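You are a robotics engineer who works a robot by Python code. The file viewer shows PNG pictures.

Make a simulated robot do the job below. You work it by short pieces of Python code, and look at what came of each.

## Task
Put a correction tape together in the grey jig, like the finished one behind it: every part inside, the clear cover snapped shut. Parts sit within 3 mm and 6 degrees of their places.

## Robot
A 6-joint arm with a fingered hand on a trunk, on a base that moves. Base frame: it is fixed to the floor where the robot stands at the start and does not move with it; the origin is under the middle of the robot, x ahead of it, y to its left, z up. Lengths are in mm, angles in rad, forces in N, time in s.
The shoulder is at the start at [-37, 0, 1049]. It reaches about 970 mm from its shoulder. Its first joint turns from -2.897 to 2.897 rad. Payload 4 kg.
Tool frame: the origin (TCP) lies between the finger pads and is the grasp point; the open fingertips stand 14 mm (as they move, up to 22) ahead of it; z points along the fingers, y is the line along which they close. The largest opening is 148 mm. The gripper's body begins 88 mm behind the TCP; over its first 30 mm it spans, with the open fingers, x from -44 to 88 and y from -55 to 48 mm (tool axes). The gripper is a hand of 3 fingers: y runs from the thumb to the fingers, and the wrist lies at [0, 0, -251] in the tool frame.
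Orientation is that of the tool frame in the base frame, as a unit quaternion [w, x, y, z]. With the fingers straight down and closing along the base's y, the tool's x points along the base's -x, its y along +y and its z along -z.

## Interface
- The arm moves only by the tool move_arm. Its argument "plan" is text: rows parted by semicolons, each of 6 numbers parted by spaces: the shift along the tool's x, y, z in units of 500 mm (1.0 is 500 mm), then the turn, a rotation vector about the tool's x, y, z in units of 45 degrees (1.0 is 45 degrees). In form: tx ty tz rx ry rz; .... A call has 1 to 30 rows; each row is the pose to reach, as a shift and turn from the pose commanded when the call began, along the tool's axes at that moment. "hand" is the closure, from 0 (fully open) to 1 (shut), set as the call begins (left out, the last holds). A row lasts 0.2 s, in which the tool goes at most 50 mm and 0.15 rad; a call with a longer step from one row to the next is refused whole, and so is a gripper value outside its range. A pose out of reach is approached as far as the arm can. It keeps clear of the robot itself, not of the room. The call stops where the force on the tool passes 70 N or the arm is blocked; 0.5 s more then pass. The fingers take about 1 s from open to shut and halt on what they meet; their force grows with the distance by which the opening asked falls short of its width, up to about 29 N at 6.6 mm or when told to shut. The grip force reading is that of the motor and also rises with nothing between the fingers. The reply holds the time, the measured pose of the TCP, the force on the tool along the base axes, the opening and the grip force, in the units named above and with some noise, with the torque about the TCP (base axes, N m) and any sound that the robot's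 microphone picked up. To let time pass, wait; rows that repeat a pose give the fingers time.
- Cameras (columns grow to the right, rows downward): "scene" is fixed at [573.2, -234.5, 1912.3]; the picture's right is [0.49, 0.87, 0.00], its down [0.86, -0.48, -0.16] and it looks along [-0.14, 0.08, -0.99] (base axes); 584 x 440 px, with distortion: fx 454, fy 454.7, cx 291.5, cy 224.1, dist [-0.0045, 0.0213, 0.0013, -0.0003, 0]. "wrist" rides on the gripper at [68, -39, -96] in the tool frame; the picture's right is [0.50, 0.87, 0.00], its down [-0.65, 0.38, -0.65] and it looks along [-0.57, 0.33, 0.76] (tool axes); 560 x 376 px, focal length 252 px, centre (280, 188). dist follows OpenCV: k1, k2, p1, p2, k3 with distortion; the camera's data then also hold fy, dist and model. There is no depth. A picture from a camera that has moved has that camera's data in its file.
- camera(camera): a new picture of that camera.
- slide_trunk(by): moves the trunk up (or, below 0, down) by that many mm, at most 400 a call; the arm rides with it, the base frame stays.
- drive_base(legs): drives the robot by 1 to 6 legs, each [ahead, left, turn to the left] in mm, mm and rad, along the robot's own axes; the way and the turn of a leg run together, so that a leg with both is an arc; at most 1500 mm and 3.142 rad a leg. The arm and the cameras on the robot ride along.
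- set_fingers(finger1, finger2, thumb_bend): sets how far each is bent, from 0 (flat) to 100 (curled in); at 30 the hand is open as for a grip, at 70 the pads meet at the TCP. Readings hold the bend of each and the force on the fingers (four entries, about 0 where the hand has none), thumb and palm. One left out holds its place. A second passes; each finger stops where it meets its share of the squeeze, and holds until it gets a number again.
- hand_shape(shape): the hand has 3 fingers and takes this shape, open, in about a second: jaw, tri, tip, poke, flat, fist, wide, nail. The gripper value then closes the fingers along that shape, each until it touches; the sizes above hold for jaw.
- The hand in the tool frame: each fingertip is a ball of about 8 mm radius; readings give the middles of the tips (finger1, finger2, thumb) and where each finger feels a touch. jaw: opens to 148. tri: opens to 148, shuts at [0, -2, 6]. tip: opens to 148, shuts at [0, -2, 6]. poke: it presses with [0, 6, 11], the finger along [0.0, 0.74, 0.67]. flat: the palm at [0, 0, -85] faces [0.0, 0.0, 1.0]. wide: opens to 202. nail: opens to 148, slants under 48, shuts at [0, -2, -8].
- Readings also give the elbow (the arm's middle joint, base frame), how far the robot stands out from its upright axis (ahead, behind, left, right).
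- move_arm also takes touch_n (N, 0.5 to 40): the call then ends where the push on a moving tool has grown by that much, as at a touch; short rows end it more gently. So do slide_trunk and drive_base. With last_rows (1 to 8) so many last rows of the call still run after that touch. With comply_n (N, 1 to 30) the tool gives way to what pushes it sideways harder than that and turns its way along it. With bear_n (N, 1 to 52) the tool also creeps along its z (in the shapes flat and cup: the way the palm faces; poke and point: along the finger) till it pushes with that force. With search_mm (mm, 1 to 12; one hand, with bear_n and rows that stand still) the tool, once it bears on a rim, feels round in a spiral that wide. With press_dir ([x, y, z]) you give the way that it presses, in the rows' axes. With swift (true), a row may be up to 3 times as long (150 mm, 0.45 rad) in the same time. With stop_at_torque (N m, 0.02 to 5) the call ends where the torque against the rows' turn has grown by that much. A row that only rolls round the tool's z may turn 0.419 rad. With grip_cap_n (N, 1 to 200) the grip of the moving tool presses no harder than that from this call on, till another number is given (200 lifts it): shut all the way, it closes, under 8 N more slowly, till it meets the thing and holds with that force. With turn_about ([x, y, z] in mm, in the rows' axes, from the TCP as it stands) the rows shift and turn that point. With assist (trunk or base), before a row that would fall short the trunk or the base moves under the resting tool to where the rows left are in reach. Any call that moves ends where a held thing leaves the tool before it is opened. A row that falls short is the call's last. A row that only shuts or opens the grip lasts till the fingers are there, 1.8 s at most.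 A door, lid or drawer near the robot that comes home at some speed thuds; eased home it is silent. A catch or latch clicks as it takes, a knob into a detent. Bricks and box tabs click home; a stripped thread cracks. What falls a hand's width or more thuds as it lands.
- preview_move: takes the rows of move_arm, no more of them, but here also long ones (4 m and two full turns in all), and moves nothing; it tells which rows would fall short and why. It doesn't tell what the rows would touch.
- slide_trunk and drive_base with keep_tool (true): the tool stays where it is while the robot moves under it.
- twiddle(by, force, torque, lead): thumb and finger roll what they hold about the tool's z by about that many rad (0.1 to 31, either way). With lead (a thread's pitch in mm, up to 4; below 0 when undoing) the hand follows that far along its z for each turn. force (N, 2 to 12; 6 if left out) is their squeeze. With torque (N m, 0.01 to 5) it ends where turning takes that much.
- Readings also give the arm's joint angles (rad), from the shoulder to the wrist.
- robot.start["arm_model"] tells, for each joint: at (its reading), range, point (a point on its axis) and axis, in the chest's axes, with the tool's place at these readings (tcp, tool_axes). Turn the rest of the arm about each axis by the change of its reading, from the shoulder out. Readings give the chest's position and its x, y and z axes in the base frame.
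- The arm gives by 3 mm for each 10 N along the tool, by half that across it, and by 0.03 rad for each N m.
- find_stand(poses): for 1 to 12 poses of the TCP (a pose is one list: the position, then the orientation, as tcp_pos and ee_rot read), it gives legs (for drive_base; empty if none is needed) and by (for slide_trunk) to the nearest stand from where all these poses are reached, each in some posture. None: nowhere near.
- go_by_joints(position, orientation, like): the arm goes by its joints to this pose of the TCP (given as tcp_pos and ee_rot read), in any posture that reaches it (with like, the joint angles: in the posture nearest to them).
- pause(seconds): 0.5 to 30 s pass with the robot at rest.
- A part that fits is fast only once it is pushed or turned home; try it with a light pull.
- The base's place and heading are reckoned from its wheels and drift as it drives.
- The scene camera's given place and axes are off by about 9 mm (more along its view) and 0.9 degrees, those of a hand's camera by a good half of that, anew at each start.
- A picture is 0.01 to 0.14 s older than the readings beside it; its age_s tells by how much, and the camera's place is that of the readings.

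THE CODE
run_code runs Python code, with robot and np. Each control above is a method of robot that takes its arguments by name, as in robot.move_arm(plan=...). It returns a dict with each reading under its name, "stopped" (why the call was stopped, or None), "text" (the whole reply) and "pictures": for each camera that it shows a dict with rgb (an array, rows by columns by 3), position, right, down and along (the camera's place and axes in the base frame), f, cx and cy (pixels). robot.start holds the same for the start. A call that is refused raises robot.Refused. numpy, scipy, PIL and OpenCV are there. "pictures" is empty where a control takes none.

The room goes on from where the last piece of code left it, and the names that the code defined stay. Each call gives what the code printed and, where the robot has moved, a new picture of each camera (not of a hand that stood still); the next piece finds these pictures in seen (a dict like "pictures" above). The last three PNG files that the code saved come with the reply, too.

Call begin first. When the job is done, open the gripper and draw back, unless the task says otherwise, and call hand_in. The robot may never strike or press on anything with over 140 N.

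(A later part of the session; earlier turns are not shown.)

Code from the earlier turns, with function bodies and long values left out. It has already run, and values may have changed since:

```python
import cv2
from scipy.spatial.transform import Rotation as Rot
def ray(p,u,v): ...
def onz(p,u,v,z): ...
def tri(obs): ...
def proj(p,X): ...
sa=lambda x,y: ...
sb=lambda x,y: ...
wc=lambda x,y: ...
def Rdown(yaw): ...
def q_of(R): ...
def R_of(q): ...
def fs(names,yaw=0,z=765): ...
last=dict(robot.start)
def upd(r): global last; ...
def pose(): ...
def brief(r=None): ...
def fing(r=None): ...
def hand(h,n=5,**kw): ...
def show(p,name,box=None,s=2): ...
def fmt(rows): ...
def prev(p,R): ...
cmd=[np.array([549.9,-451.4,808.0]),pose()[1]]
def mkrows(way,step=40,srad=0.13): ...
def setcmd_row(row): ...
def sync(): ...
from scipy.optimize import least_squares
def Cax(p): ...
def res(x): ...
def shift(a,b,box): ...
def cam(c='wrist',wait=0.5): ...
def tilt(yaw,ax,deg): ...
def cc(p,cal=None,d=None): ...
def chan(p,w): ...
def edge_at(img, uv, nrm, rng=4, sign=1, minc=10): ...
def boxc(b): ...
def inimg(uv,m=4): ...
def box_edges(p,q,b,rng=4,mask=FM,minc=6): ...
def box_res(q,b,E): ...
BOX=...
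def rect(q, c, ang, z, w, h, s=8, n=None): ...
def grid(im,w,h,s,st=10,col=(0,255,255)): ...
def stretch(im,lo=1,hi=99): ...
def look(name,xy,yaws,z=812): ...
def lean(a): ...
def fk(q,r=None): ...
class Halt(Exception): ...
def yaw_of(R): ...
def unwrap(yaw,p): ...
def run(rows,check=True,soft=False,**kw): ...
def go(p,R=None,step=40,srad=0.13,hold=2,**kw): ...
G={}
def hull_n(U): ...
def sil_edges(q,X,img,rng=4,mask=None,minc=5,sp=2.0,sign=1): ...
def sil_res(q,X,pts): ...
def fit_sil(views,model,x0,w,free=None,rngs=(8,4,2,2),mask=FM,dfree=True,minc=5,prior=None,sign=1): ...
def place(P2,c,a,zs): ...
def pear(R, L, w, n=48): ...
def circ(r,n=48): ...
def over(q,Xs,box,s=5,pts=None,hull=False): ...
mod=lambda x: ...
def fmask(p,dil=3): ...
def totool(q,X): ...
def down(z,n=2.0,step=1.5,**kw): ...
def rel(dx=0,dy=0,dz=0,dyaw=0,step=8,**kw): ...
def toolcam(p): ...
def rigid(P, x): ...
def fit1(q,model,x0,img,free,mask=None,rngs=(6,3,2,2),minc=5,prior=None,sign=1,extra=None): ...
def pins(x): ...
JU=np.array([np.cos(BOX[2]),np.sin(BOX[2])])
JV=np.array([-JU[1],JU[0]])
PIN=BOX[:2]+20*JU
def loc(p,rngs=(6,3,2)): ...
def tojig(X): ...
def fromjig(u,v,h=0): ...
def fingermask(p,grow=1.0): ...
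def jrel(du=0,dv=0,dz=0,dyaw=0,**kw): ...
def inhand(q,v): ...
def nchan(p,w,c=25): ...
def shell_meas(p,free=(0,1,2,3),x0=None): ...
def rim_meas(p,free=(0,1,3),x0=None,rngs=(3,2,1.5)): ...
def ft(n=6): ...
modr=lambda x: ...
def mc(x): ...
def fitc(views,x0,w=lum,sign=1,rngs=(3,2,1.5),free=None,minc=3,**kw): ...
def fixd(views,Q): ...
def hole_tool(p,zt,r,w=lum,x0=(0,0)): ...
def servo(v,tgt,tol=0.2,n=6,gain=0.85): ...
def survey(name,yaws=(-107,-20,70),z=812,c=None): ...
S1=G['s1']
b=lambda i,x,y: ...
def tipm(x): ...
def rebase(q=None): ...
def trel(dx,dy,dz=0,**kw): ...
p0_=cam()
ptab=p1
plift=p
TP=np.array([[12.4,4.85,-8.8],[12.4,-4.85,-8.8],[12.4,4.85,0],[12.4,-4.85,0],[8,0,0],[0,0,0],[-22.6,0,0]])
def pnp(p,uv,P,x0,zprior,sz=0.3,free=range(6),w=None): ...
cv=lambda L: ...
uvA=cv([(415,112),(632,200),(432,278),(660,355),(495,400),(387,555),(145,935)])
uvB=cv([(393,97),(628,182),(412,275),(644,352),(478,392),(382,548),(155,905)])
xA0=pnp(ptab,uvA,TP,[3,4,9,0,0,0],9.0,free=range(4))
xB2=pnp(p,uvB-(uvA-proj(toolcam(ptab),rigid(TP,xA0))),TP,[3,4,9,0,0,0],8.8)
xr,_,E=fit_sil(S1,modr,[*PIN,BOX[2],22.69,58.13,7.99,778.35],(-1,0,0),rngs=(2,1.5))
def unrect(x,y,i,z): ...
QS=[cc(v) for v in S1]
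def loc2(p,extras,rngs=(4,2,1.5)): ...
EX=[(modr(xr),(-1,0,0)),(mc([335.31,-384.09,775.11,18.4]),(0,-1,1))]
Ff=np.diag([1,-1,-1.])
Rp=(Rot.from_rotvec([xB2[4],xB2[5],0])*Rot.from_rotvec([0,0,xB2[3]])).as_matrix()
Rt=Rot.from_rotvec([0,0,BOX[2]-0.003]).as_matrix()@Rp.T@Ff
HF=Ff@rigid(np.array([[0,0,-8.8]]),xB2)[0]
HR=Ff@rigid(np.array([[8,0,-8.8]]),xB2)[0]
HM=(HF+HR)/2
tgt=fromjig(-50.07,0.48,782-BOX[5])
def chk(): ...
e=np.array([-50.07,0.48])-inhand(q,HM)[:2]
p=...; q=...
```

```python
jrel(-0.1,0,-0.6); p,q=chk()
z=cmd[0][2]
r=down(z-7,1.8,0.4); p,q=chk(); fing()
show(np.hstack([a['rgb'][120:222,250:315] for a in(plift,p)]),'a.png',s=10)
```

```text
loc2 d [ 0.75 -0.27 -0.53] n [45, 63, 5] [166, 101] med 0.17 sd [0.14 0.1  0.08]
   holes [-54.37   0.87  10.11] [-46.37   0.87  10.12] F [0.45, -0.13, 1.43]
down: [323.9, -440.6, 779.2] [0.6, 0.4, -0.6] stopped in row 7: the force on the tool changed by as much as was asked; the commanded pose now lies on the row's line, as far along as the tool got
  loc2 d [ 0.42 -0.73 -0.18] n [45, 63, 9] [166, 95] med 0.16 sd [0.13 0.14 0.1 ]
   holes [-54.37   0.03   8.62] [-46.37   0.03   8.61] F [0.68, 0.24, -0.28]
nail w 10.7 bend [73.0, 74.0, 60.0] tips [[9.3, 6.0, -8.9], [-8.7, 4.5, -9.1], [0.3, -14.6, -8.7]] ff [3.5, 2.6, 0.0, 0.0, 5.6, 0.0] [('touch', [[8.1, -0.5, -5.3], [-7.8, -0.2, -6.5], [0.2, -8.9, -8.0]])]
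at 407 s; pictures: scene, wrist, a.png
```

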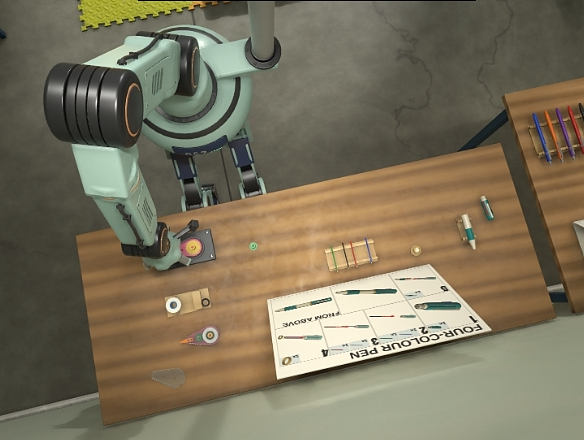

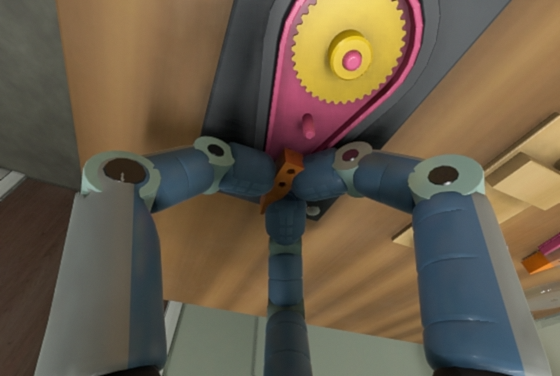

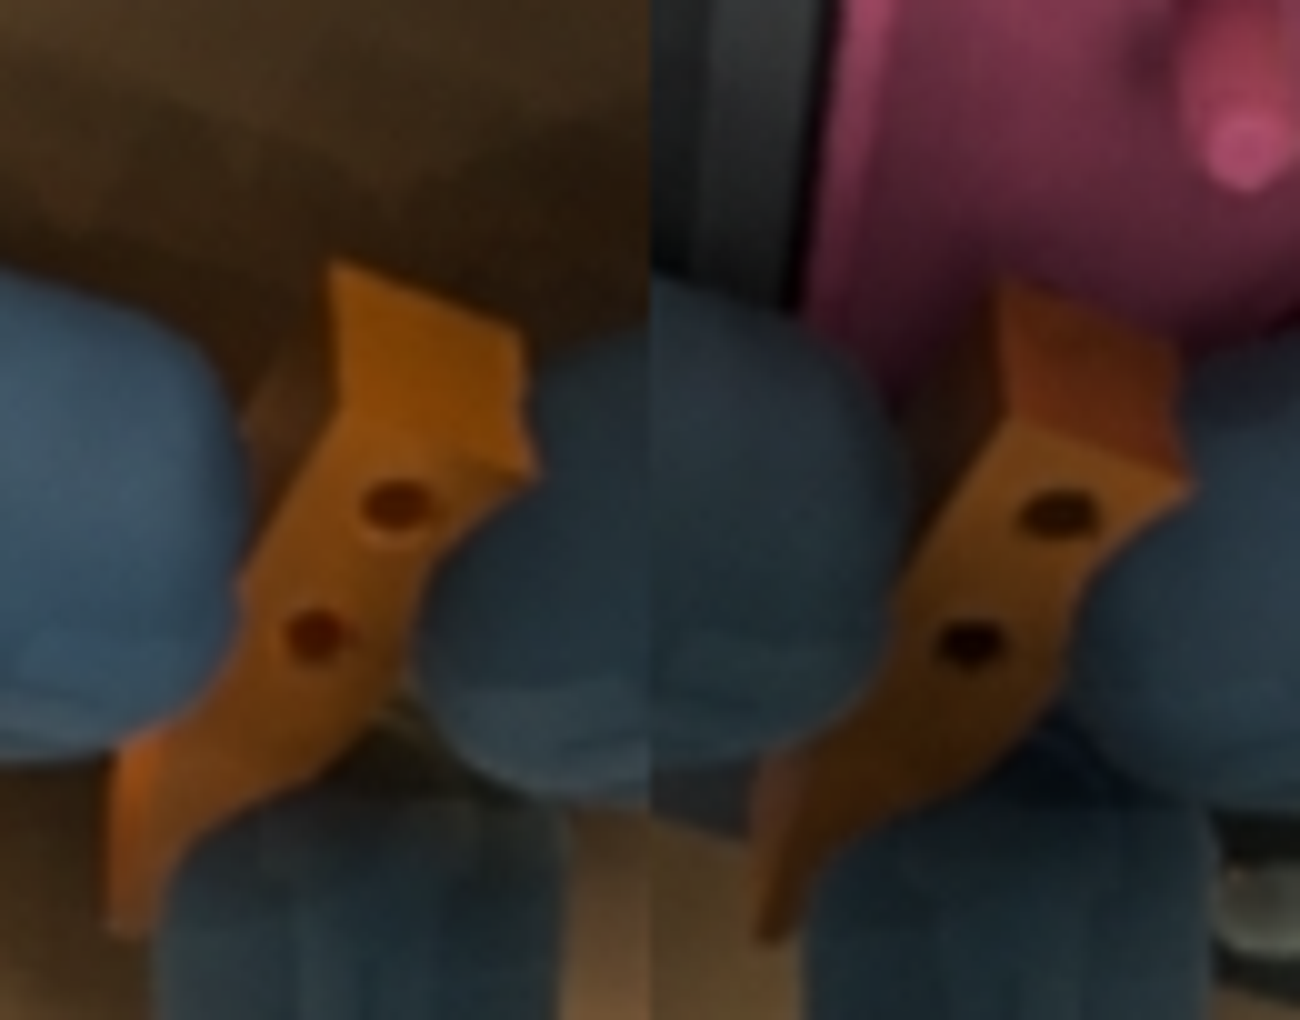

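```python
r=down(cmd[0][2]-7,3.0,0.4); p,q=chk(); fing()
show(np.hstack([a['rgb'][120:222,250:315] for a in(plift,p)]),'a.png',s=10)
```

```text
down: [323.8, -440.4, 778.9] [1.2, -0.3, 1.0] stopped in row 4: the force on the tool changed by as much as was asked; the commanded pose now lies on the row's line, as far along as the tool got
  loc2 d [ 0.43 -1.23  0.01] n [45, 64, 9] [166, 97] med 0.16 sd [0.14 0.17 0.11]
   holes [-54.48   0.13   8.32] [-46.48   0.13   8.32] F [0.59, 0.04, 0.65]
nail w 10.7 bend [74.0, 73.0, 60.0] tips [[9.3, 6.0, -8.9], [-10.0, 4.7, -8.4], [0.3, -14.6, -8.7]] ff [4.1, 2.5, 0.0, 0.1, 6.3, 0.0] [('touch', [[7.1, -0.8, -5.7], [-7.9, -0.6, -8.2], [0.8, -8.5, -7.6]])]
at 409 s; pictures: scene, wrist, a.png
```

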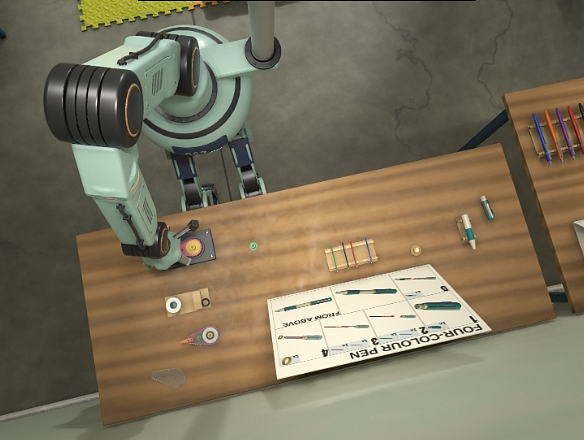

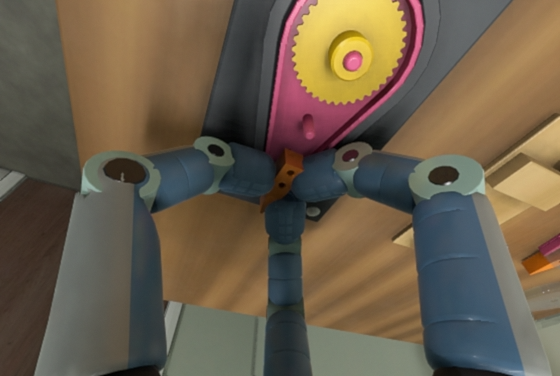

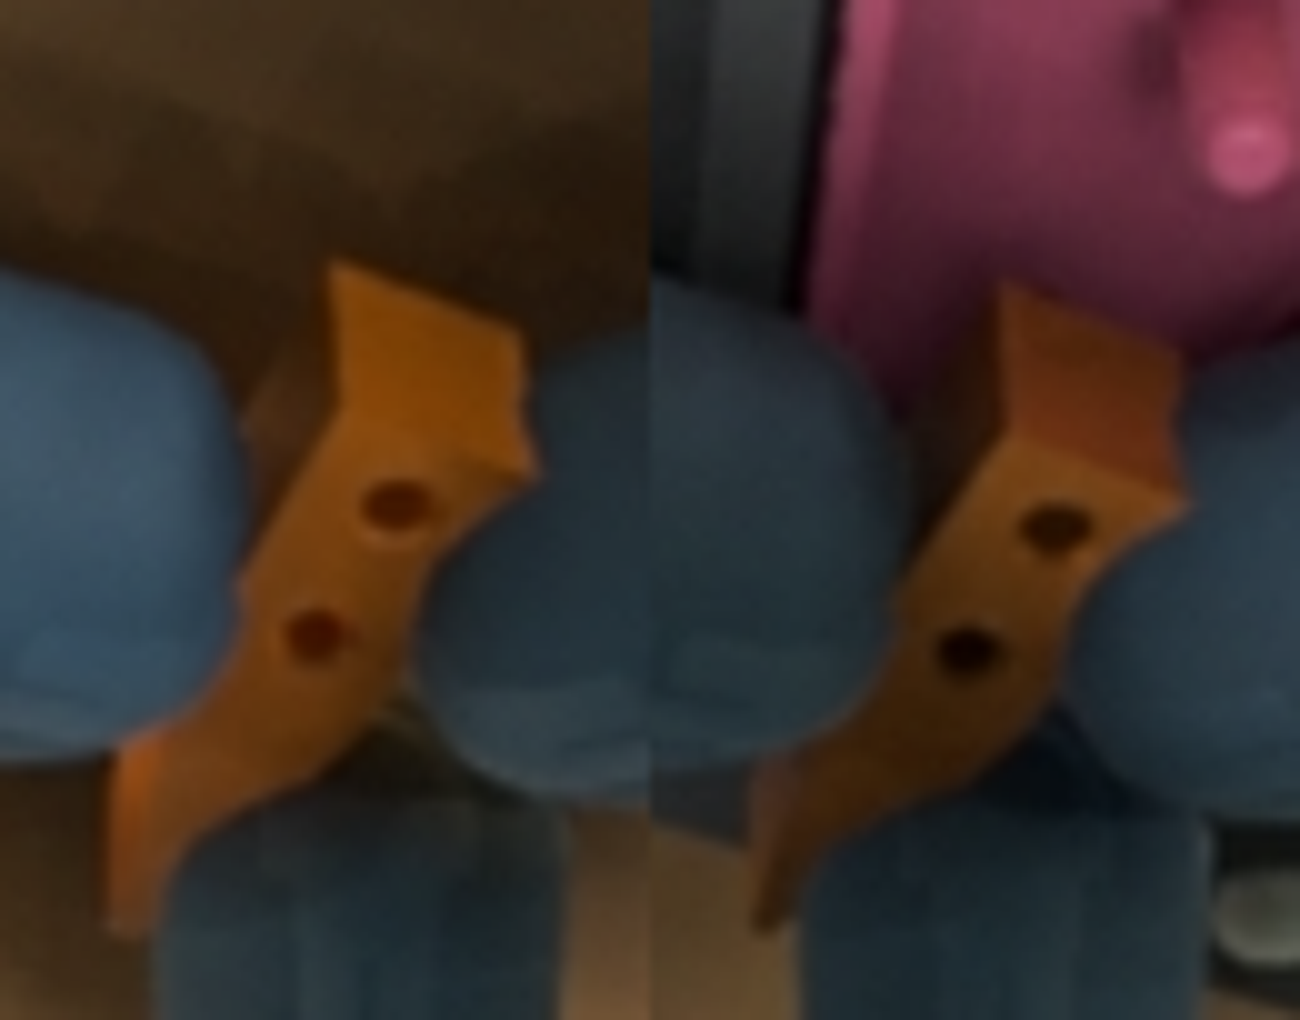

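```python
BIAS=uvA-proj(toolcam(ptab),rigid(TP,xA0))
cv2_=lambda L:np.array(L)/10+[250-.5,120-.5]
uvC=cv2_([(352,278),(533,350),(362,435),(542,505),(405,527),(317,650),(116,930)])
for zp in(8.8,9.3,9.8):
    xC=pnp(p,uvC-BIAS,TP,xB2,zp,0.1)
    for nm,v in dict(frontB=[0,0,-8.8],rearB=[8,0,-8.8],frontT=[0,0,0],rearT=[8,0,0],nose=[-22.6,0,0]).items(): print('    ',nm,inhand(q,Ff@rigid(np.array([v]),xC)[0]))
show(np.clip(p['rgb'][110:240,220:360].astype(float)*2,0,255).astype(np.uint8),'a.png',s=9)
```

```text
pnp [2.17 4.   8.81] [ 4.22  0.6  -5.37] res [-0.1, 0.2, -0.1, 0.5, -0.5, -0.0, 0.5, -0.5, 0.3, 0.3, -0.0, -0.3, -0.1, -0.2]
     frontB [-54.94  -0.29   8.29]
     rearB [-46.95  -0.63   8.56]
     frontT [-55.23  -0.35  17.09]
     rearT [-47.24  -0.69  17.35]
     nose [-77.8    0.63  16.33]
  pnp [2.48 4.21 9.3 ] [ 4.31  0.64 -5.62] res [-0.1, 0.1, 0.0, 0.4, -0.6, 0.0, 0.6, -0.5, 0.3, 0.4, -0.0, -0.3, -0.1, -0.1]
     frontB [-54.54  -0.12   8.76]
     rearB [-46.55  -0.45   9.07]
     frontT [-54.87  -0.18  17.56]
     rearT [-46.88  -0.51  17.86]
     nose [-77.44   0.76  16.71]
  pnp [2.79 4.41 9.79] [ 4.41  0.67 -5.87] res [-0.2, -0.0, 0.1, 0.3, -0.7, 0.0, 0.6, -0.4, 0.3, 0.4, -0.1, -0.2, -0.2, -0.0]
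     frontB [-54.14   0.05   9.24]
     rearB [-46.15  -0.28   9.57]
     frontT [-54.51  -0.01  18.03]
     rearT [-46.52  -0.34  18.37]
     nose [-77.07   0.89  17.08]
at 409 s; pictures: a.png
```

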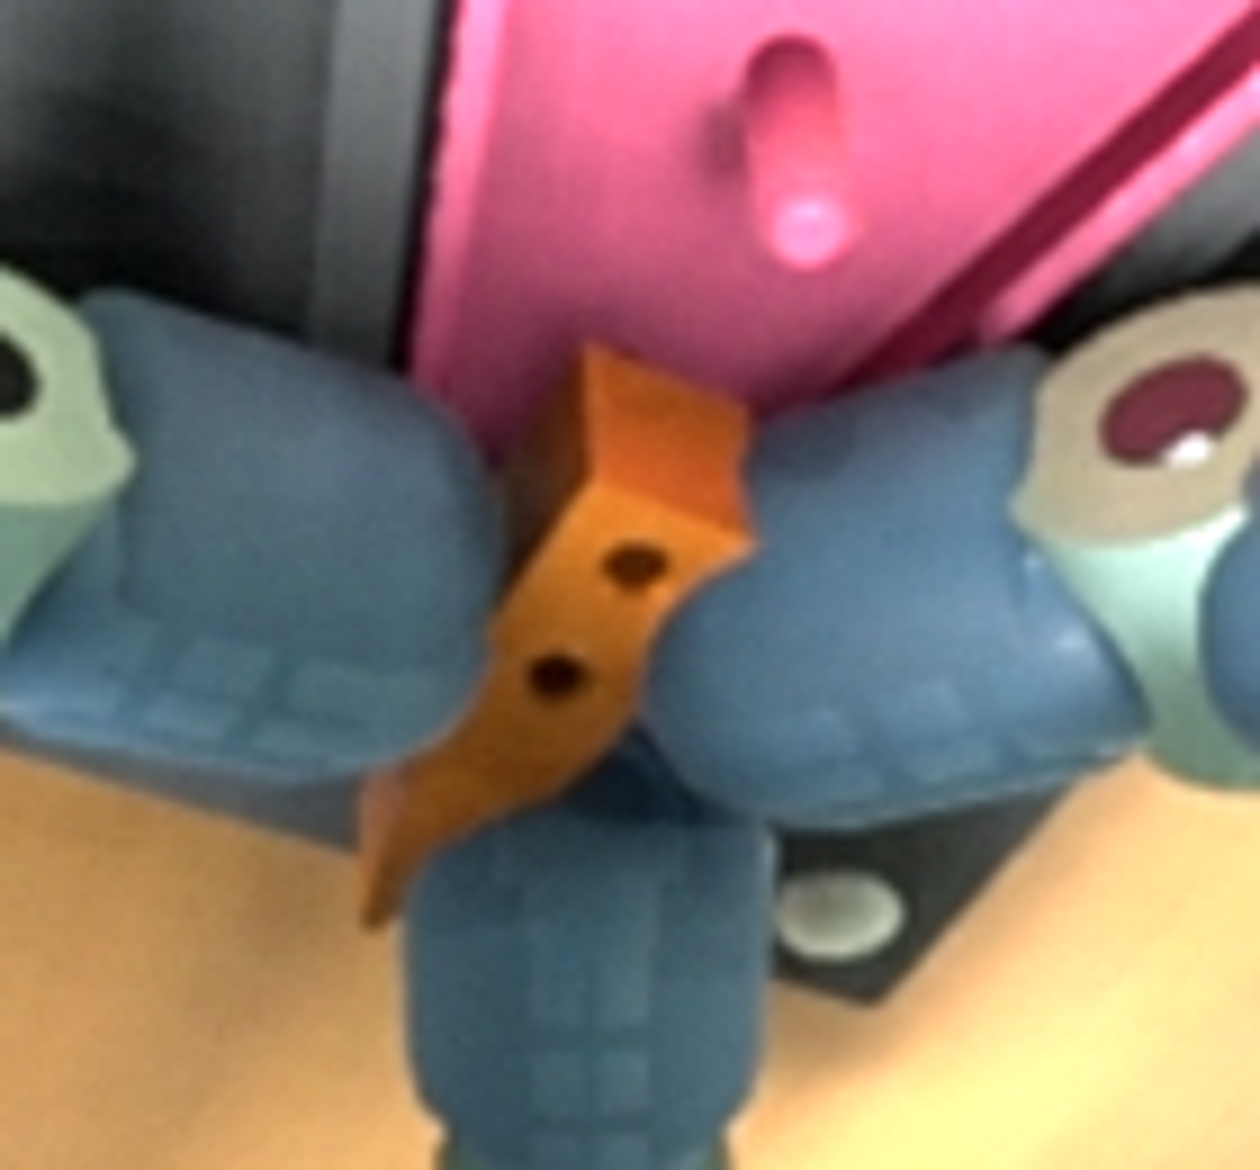

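```python
uv0=np.array([(507,208),(612,255),(507,287),(626,333),(540,350),(487,431),(365,622)])/6+[199.5,109.5]
x00=pnp(p0_,uv0,TP,[3,4,9,0,0,0],9.1); x00=pnp(p0_,uv0,TP,[3,4,9,0,0,0],9.1,free=range(4))
BIAS=uv0-proj(toolcam(p0_),rigid(TP,x00))
pnp(ptab,uvA-BIAS,TP,xB2,9.2); pnp(p,uvB-BIAS,TP,xB2,9.1)
xC=pnp(p,uvC-BIAS,TP,xB2,9.5,0.2)
for nm,v in dict(frontB=[0,0,-8.8],rearB=[8,0,-8.8],frontT=[0,0,0],rearT=[8,0,0],nose=[-22.6,0,0]).items(): print('    ',nm,inhand(q,Ff@rigid(np.array([v]),xC)[0]))
```

```text
pnp [3.66 5.08 9.06] [ 3.88  2.99 -0.5 ] res [-1.3, 0.5, 0.7, 0.5, -0.1, -0.7, 0.7, -0.4, -0.1, 0.5, 0.2, 0.0, -0.1, -0.4]
  pnp [3.59 5.11 8.96] [4.21 0.   0.  ] res [-0.8, 0.5, 1.2, 1.0, -0.4, -1.3, 0.5, -0.4, -0.4, 0.3, 0.0, -0.0, -0.0, -0.0]
  pnp [2.77 4.01 9.21] [4.34 2.46 0.27] res [0.3, 0.1, -0.4, -0.1, -0.3, -0.1, 0.4, 0.3, -0.1, -0.3, 0.1, 0.1, 0.0, -0.1]
  pnp [3.05 4.55 9.18] [ 6.35  2.83 -3.16] res [0.8, 0.3, -0.7, -0.1, -0.5, 0.1, 0.4, 0.0, 0.1, -0.1, -0.2, -0.2, 0.1, 0.0]
  pnp [2.6  4.22 9.5 ] [ 3.98  3.05 -5.3 ] res [0.1, 0.2, -0.4, 0.3, -0.9, -0.1, 0.9, -0.2, 0.2, 0.1, 0.1, -0.1, -0.1, -0.1]
     frontB [-54.41   0.25   8.96]
     rearB [-46.42  -0.14   9.24]
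     frontT [-54.73  -0.18  17.75]
     rearT [-46.75  -0.58  18.03]
     nose [-77.29   0.94  16.96]
at 409 s; pictures: none, as the robot has not moved
```

```python
def aim_tip(x,h,du=0,dv=0):
    global HF,HR,HM
    Rp=(Rot.from_rotvec([x[4],x[5],0])*Rot.from_rotvec([0,0,x[3]])).as_matrix()
    Rt=Rot.from_rotvec([0,0,BOX[2]-0.003]).as_matrix()@Rp.T@Ff
    HF=Ff@rigid(np.array([[0,0,-8.8]]),x)[0]; HR=Ff@rigid(np.array([[8,0,-8.8]]),x)[0]; HM=(HF+HR)/2
    go(fromjig(-50.07+du,0.45+dv,h)-Rt@HM,Rt,step=1,srad=0.015)
rebase(q); xm=xC.copy(); xm[3]=np.radians(4.8); xm[5]=np.radians(-4.5)
aim_tip(xm,9.3); p,q=chk(); fing(); pa=p
r=down(cmd[0][2]-5,3.0,0.4); p,q=chk(); fing()
show(np.hstack([np.clip(a['rgb'][120:222,250:315]*1.6,0,255).astype(np.uint8) for a in(pa,p)]),'a.png',s=10)
```

```text
loc2 d [-0.75  0.17 -0.68] n [45, 64, 6] [168, 100] med 0.09 sd [0.1  0.13 0.1 ]
   holes [-54.55   0.48   8.83] [-46.55   0.47   8.79] F [0.48, -0.11, 1.01]
nail w 10.7 bend [74.0, 73.0, 60.0] tips [[9.3, 6.0, -8.9], [-10.1, 4.8, -9.1], [0.3, -14.6, -8.7]] ff [3.5, 3.1, 0.0, 0.1, 7.0, 0.0] [('touch', [[7.7, 0.4, -7.4], [-7.6, -0.8, -5.5], [1.7, -8.7, -7.1]])]
down: [323.9, -440.2, 779.4] [0.9, -1.1, 1.5] stopped in row 7: the force on the tool changed by as much as was asked; the commanded pose now lies on the row's line, as far along as the tool got
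  loc2 d [-0.74 -0.11 -0.41] n [45, 65, 7] [168, 110] med 0.14 sd [0.12 0.15 0.12]
   holes [-54.53   0.48   8.67] [-46.53   0.48   8.64] F [0.65, -0.51, 1.73]
nail w 10.9 bend [74.0, 73.0, 59.0] tips [[9.3, 6.0, -8.9], [-10.1, 4.8, -9.1], [0.3, -14.6, -8.7]] ff [3.8, 3.1, 0.0, 0.0, 7.8, 0.0] [('touch', [[8.2, 0.3, -6.6], [-7.2, -2.0, -6.2], [2.7, -9.7, -7.3]])]
at 414 s; pictures: scene, wrist, a.png
```

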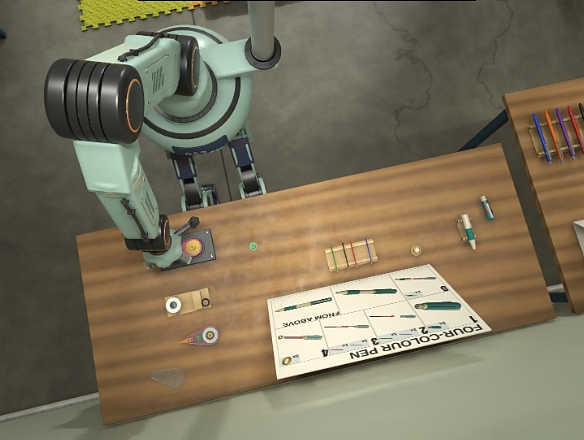

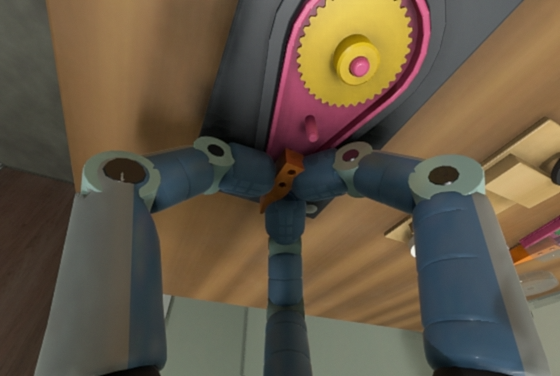

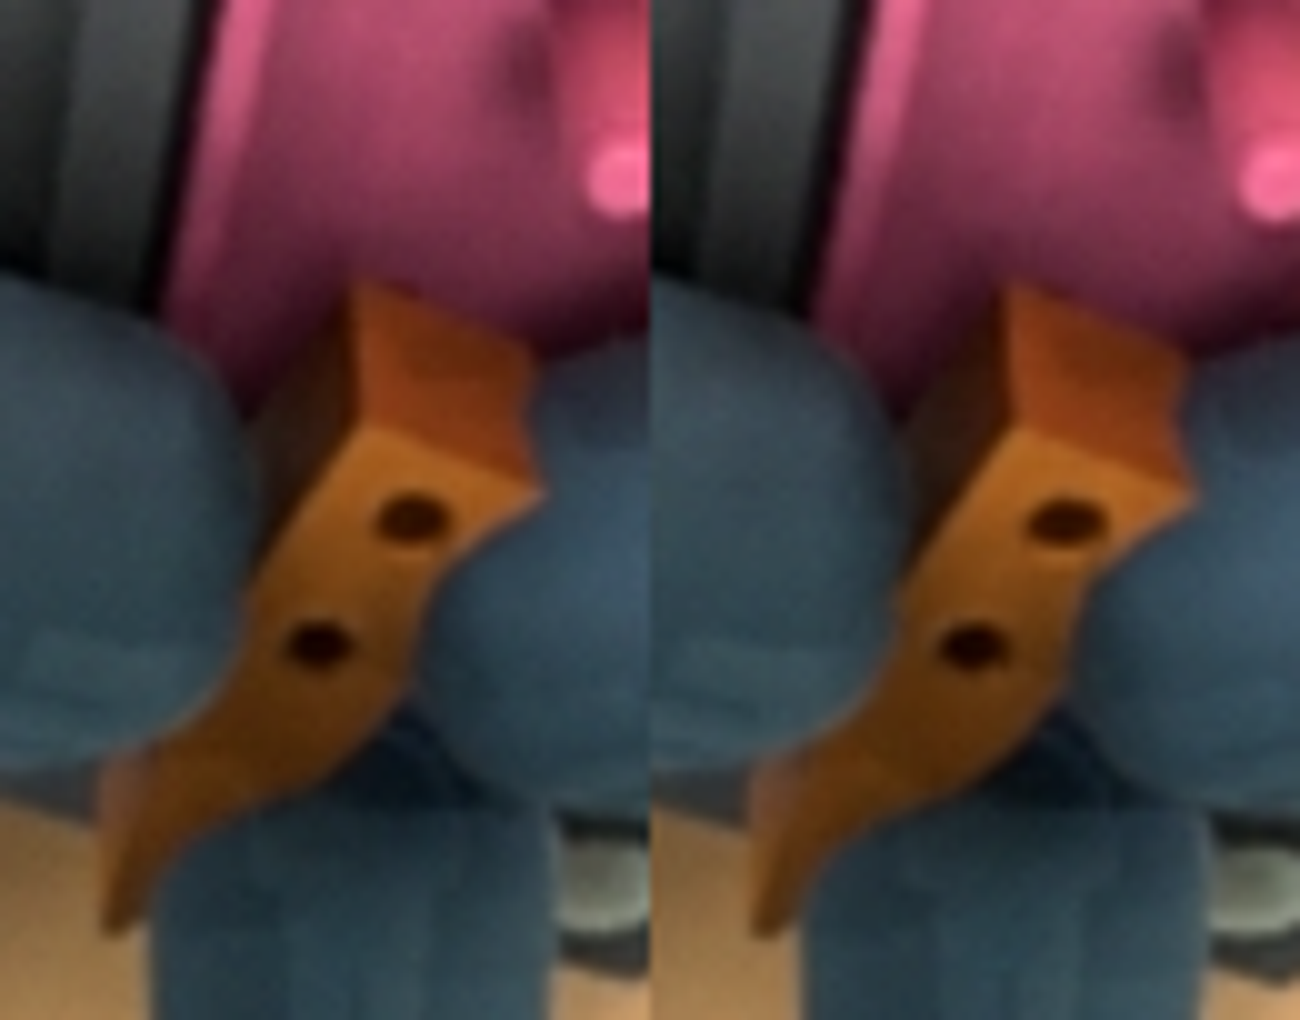

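```python
def trk(a,b,box): 
    try: return shift(a,b,box)
    except Exception as e: return None
TB=(276,160,300,192)
pa=p; a0=inhand(q,HM); L=[p]
for du in(1.8,-3.6,1.8):
    jrel(du,0,0,step=0.6); p=cam(); q=loc2(p,EX); F,_=ft(2)
    print('hand',inhand(q,HM)-a0,'F jig',round(F[:2]@JU,2),round(F[:2]@JV,2),round(F[2],2),'img shift',trk(pa,p,TB)); L.append(p)
show(np.hstack([np.clip(a['rgb'][135:222,255:315]*1.6,0,255).astype(np.uint8) for a in L]),'a.png',s=6.5)
qq=toolcam(p); print('px per mm along tool x',proj(qq,[[6,4,9]])-proj(qq,[[5,4,9]]))
```

```text
loc2 d [-1.17 -1.17 -1.34] n [45, 65, 7] [168, 109] med 0.15 sd [0.12 0.1  0.1 ]
hand [ 1.07 -0.08 -0.12] F jig -3.84 -1.16 2.77 img shift [-0.18  0.58]
  loc2 d [-2.68  1.2  -2.54] n [45, 64, 3] [169, 102] med 0.16 sd [0.11 0.18 0.12]
hand [-0.65  0.36 -0.75] F jig 1.88 -3.16 0.76 img shift [ 0.8 -0.4]
  loc2 d [-0.16 -1.09  0.33] n [45, 67, 8] [169, 100] med 0.17 sd [0.09 0.15 0.11]
hand [-0.11  0.12 -0.26] F jig -1.38 -2.27 1.59 img shift [0.45 1.26]
px per mm along tool x [[ 1.19 -1.54]]
at 423 s; pictures: scene, wrist, a.png
```

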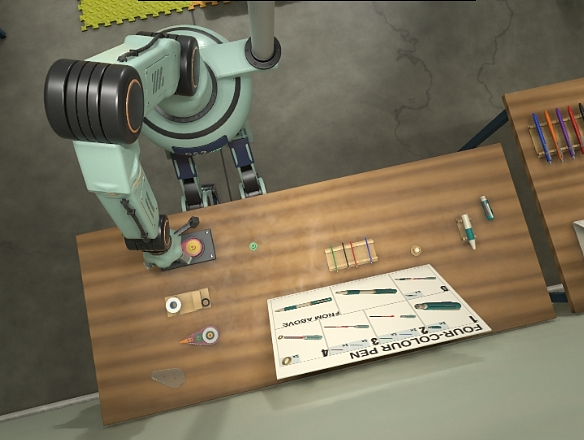

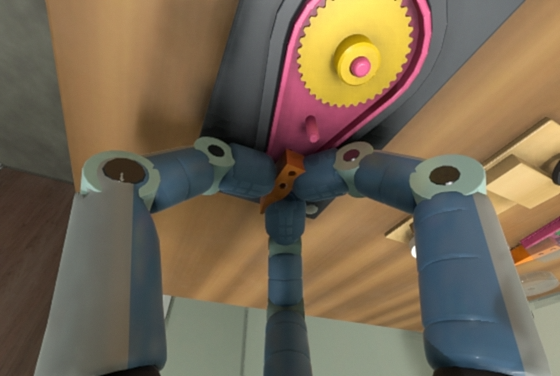

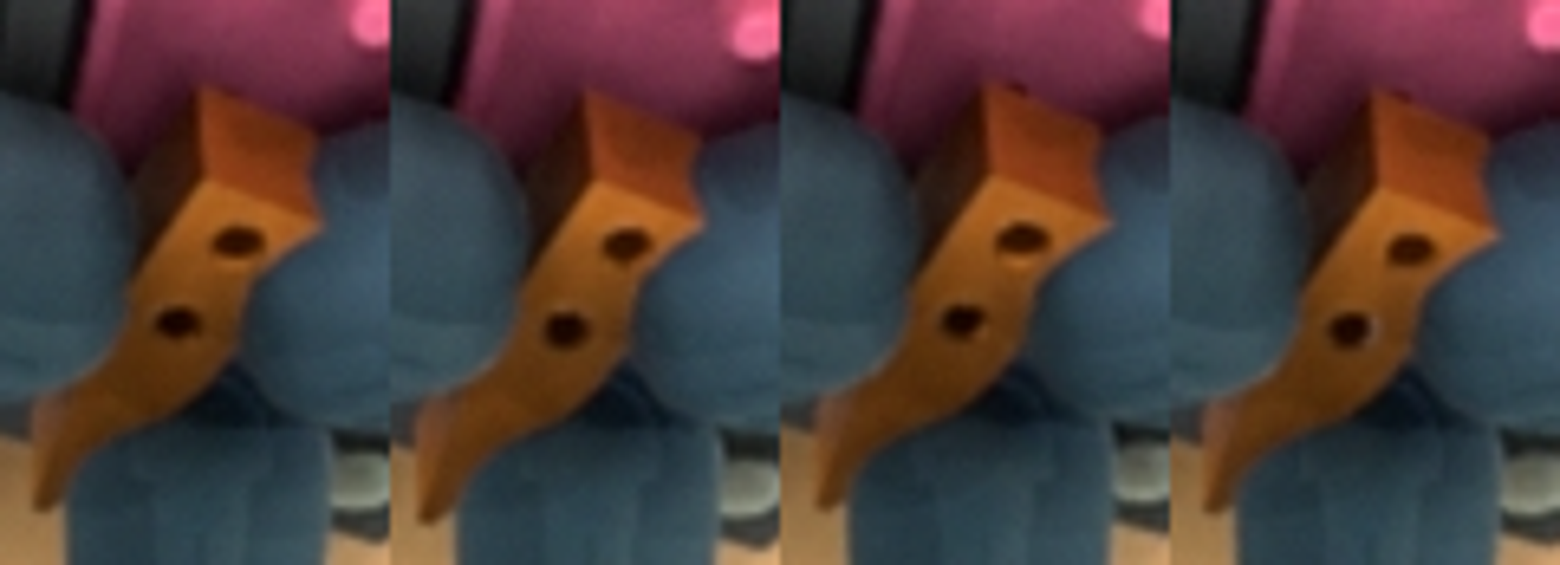

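```python
jrel(-0.2,-0.7,0); F,_=ft(2); print(F[:2]@JU,F[:2]@JV,F[2])
r=hand(0.85,7); fing(); print(r['mean force']); p1=cam()
show(np.clip(p1['rgb'][100:240,210:370]*1.5,0,255).astype(np.uint8),'a.png',s=7)
```

```text
-0.40327840216515987 -1.0312572571124605 0.53
nail w 19.9 bend [71.0, 71.0, 57.0] tips [[13.2, 9.3, -9.4], [-14.2, 8.4, -9.1], [0.6, -18.5, -8.6]] ff [0.9, 0.0, 0.0, 0.0, 0.1, 0.1] [('touch', [[18.6, 5.9, -2.4], None, None])]
[0.28, -0.16, 0.39]
at 427 s; pictures: scene, wrist, a.png
```

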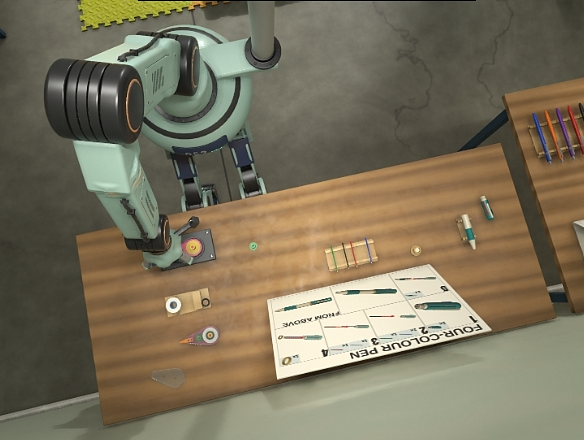

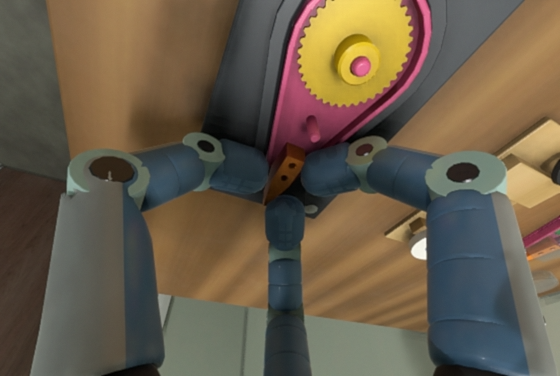

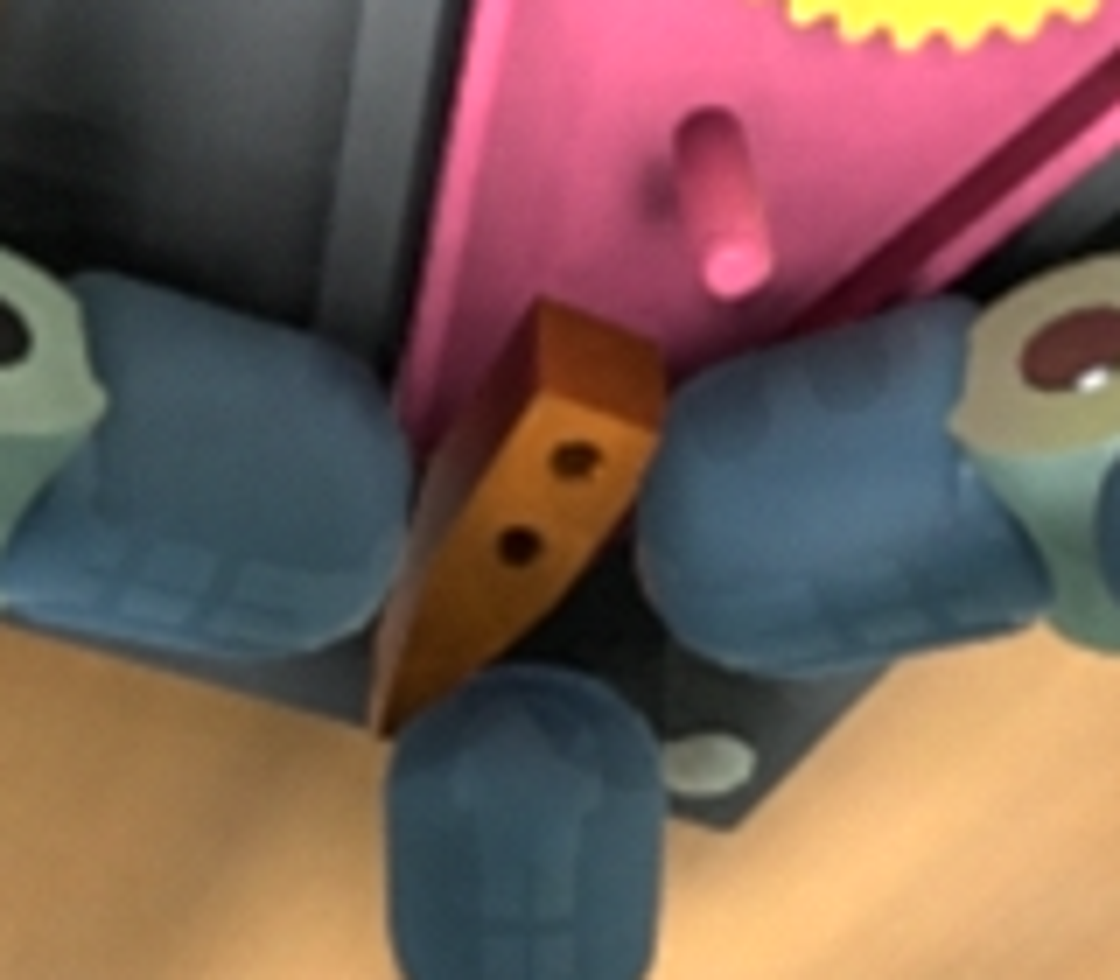

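```python
rel(dz=4,step=1); rel(dz=28,step=6); go(cmd[0],-20)
Q=survey('s2',(-20,70,-77,-160),z=812,c=fromjig(-30,0)); S2=G['s2']
def fit_multi(views,model,x0,w,free,rngs=(3,2,1.5),minc=2,sign=1):
    x=np.array(x0,float); free=list(free); Q=[cc(v) for v in views]; I=[chan(v,w) for v in views]
    for rng in rngs:
        E=[[sil_edges(q,X,im,rng,None,minc,1.2,sign) for X in model(x)] for q,im in zip(Q,I)]
        def f(y):
            xx=x.copy(); xx[free]=y; M=model(xx); return np.concatenate([sil_res(q,X,e)/.4 for q,EE in zip(Q,E) for X,e in zip(M,EE)])
        x[free]=least_squares(f,x[free],loss='cauchy',x_scale='jac').x
    return x
xt=fit_multi(S2,tipm,[*fromjig(-54.1,0.5,12),BOX[2],0,0],(1,1,0),range(4)); print(tojig(xt[:3]),np.degrees(xt[3]-BOX[2]),xt[2])
xr,_,E=fit_sil(S2,modr,[*PIN,BOX[2],22.69,58.13,7.99,778.35],(-1,0,0),rngs=(2,1.5)); print(tojig(np.r_[xr[:2],xr[6]]),np.degrees(xr[2]-BOX[2]),xr)
T=[grid(rect(q,fromjig(-28,0)[:2],BOX[2],xt[2],110,54,7),110,54,7,5) for q in Q]
show(np.vstack([np.hstack(T[:2]),np.hstack(T[2:])]),'a.png',s=1)
```

```text
loc d [ 0.05 -0.55 -0.11] [-0.04  0.02  0.12] n [61, 14, 76, 33] med 0.04 sd [0.13 0.19 0.12]
  loc d [-0.01  0.36 -1.15] [-0.01  0.03 -0.04] n [62, 45, 75, 35] med 0.09 sd [0.14 0.13 0.12]
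  loc d [-1.31 -0.21 -0.63] [ 0.01 -0.   -0.01] n [18, 60, 34, 74] med 0.05 sd [0.11 0.12 0.08]
  loc d [0.04 0.31 0.26] [ 0.07 -0.06 -0.01] n [36, 37, 44, 63] med 0.04 sd [0.19 0.24 0.17]
[-53.81  -0.22  13.12] -0.6134236406973963 783.2187120385399
  fit: n [177, 151, 177, 157] med px 0.10
[0.32 0.05 8.38] 0.049894980367417116 [ 335.66 -384.14    1.28   22.63   58.03    7.97  778.48]
at 446 s; pictures: scene, wrist, a.png
```

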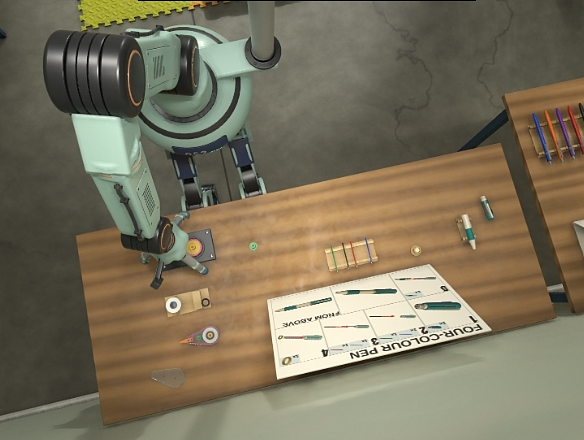

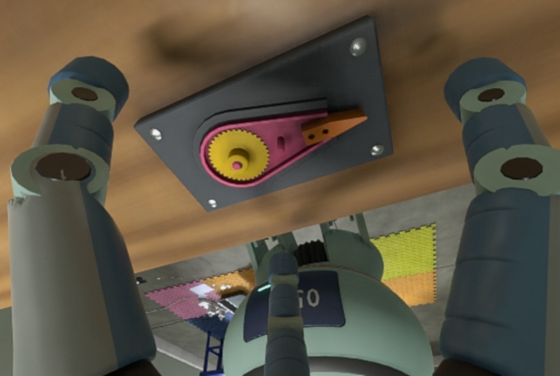

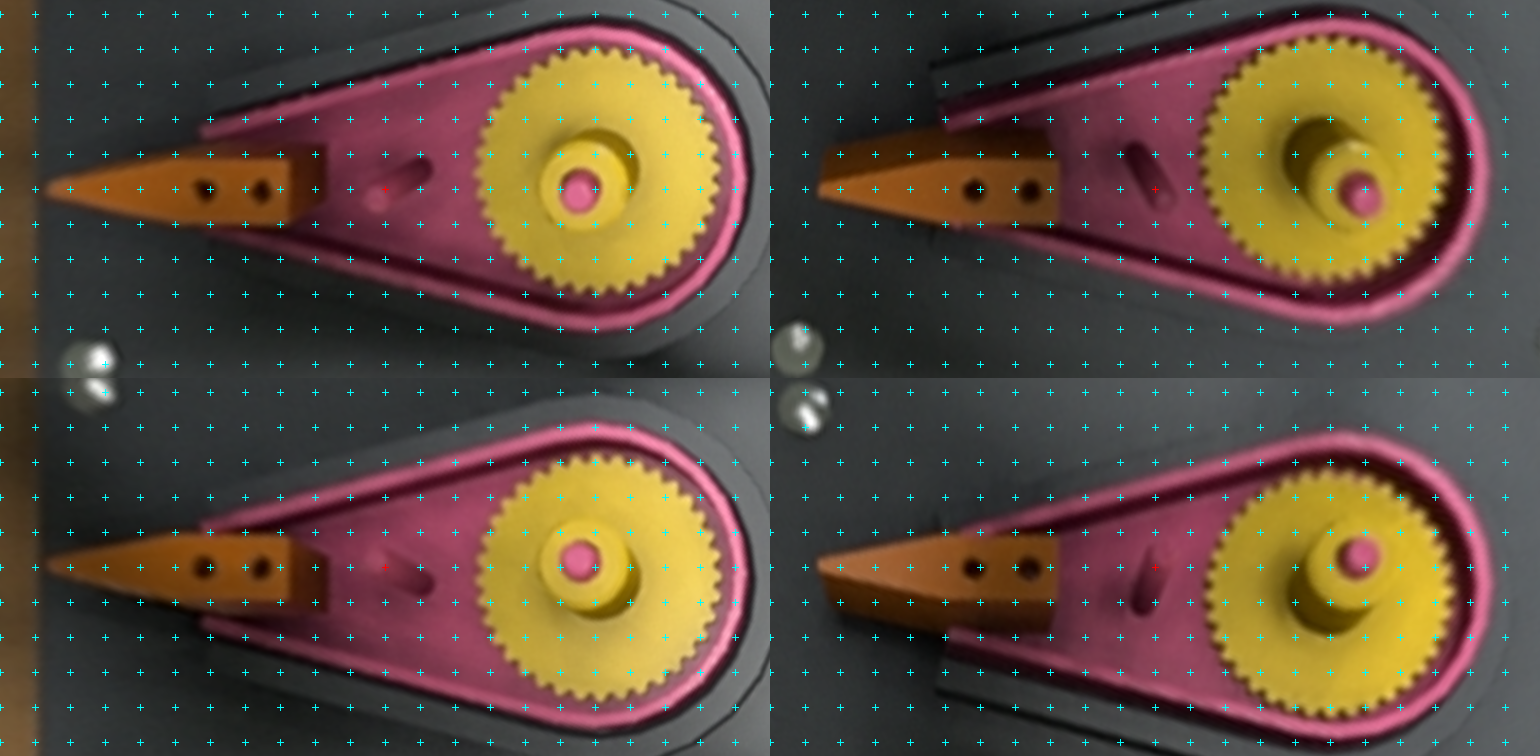

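```python
rebase(Q[-1]); go([360,-350,825],-60); go([406.3,-251.1,820],33)
upd(robot.hand_shape(shape='nail')); hand(0.8,6)
go([406.3,-251.1,779],33,step=8); p=cam(); q=cc(p)
x,E=fit1(q,mc,[406.3,-251.1,770.2,2.15],chan(p,(0,1,0)),[0,1],rngs=(6,2,1.5)); a=totool(q,x[:3])[0]; print(x,a,q['T']-cmd[0])
show(over(q,[mc(x)],(220,110,360,230),6,E),'a.png',s=1)
```

```text
fit1: n [16] med px 0.08 sd [0.09, 0.089]
[ 405.33 -252.42  770.2     2.15] [-0.99 -0.56  8.4 ] [-1.03 -0.16 -0.41]
at 459 s; pictures: scene, wrist, a.png
```

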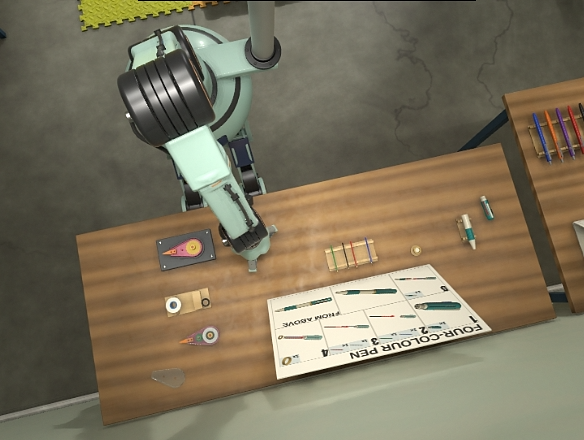

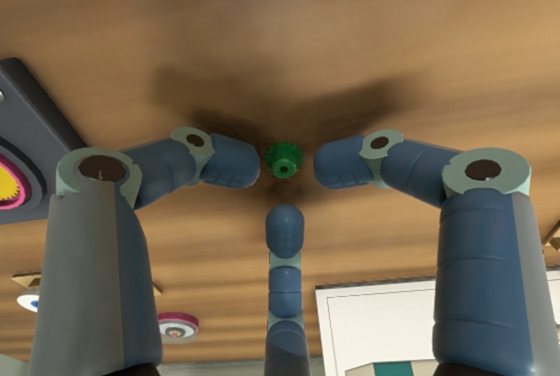

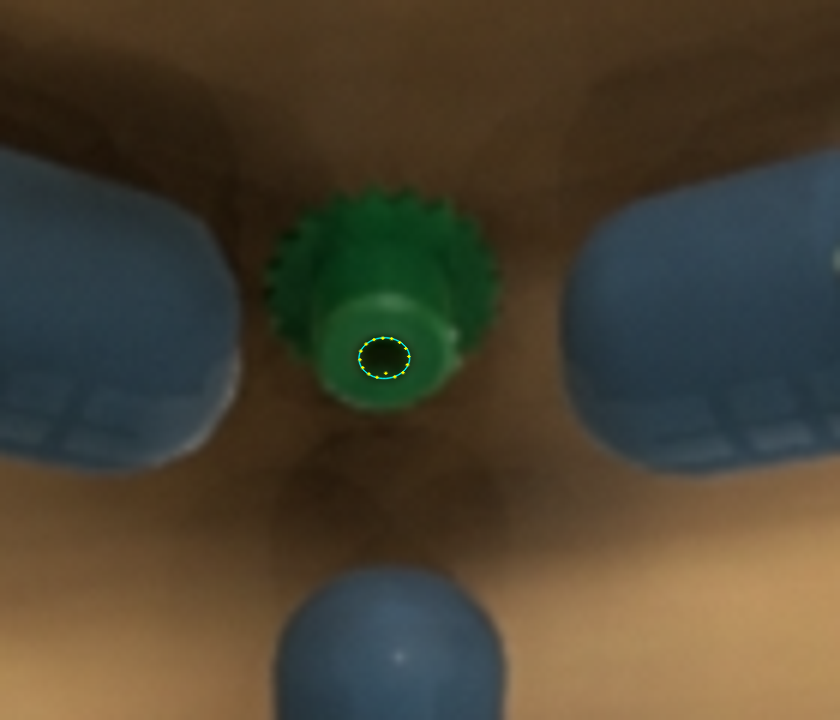

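```python
trel(a[0],a[1],-13,step=3)
r=down(755,2.0,0.5); pg0=cam(); zt_=cc(pg0)['T'][2]; print(zt_,last['mean force'])
rel(dz=1.6,step=1); pg1=cam(); q=cc(pg1); print(q['T'])
x,E=fit1(q,mc,[*x[:2],770.2,2.15],chan(pg1,(0,1,0)),[0,1],rngs=(4,2,1.5)); print(totool(q,x[:3]))
r=hand(1.0,9,grip_cap_n=5); fing(); print(r['mean force'],r['tcp_pos']); p1=cam()
try: rel(dz=8,step=2)
except Halt as e: print(str(e)[-200:])
fing(); p=cam()
show(np.hstack([np.clip(a['rgb'][140:230,245:330]*1.6,0,255).astype(np.uint8) for a in(pg1,p1,p)]),'a.png',s=6)
```

```text
down: [407.2, -251.1, 759.6] [-0.1, 0.8, 0.9] stopped in row 15: the force on the tool changed by as much as was asked; the commanded pose now lies on the row's line, as far along as the tool got
759.1420808269132 [0.19, -0.22, 0.14]
[ 405.96 -251.56  761.53]
  fit1: n [18] med px 0.14 sd [0.092, 0.081]
[[ 0.17  0.34 -8.67]]
nail w 12.4 bend [72.0, 72.0, 60.0] tips [[12.3, 8.1, -8.1], [-11.8, 6.6, -8.1], [0.6, -15.0, -7.7]] ff [4.2, 4.1, 0.0, 0.0, 3.8, 0.1] [('touch', [[8.2, 3.9, 0.2], [-8.2, 4.2, 0.1], [-1.0, -10.4, -1.1]])]
[0.0, 0.02, 0.17] [406.3, -250.2, 760.7]
nail w 12.4 bend [72.0, 72.0, 60.0] tips [[13.3, 6.3, -8.2], [-11.8, 6.6, -8.1], [0.6, -15.0, -7.7]] ff [4.5, 4.4, 0.0, 0.0, 3.7, 0.0] [('touch', [[7.4, 3.4, 0.9], [-7.9, 4.3, -0.2], [0.0, -9.9, -1.0]])]
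at 472 s; pictures: scene, wrist, a.png
```

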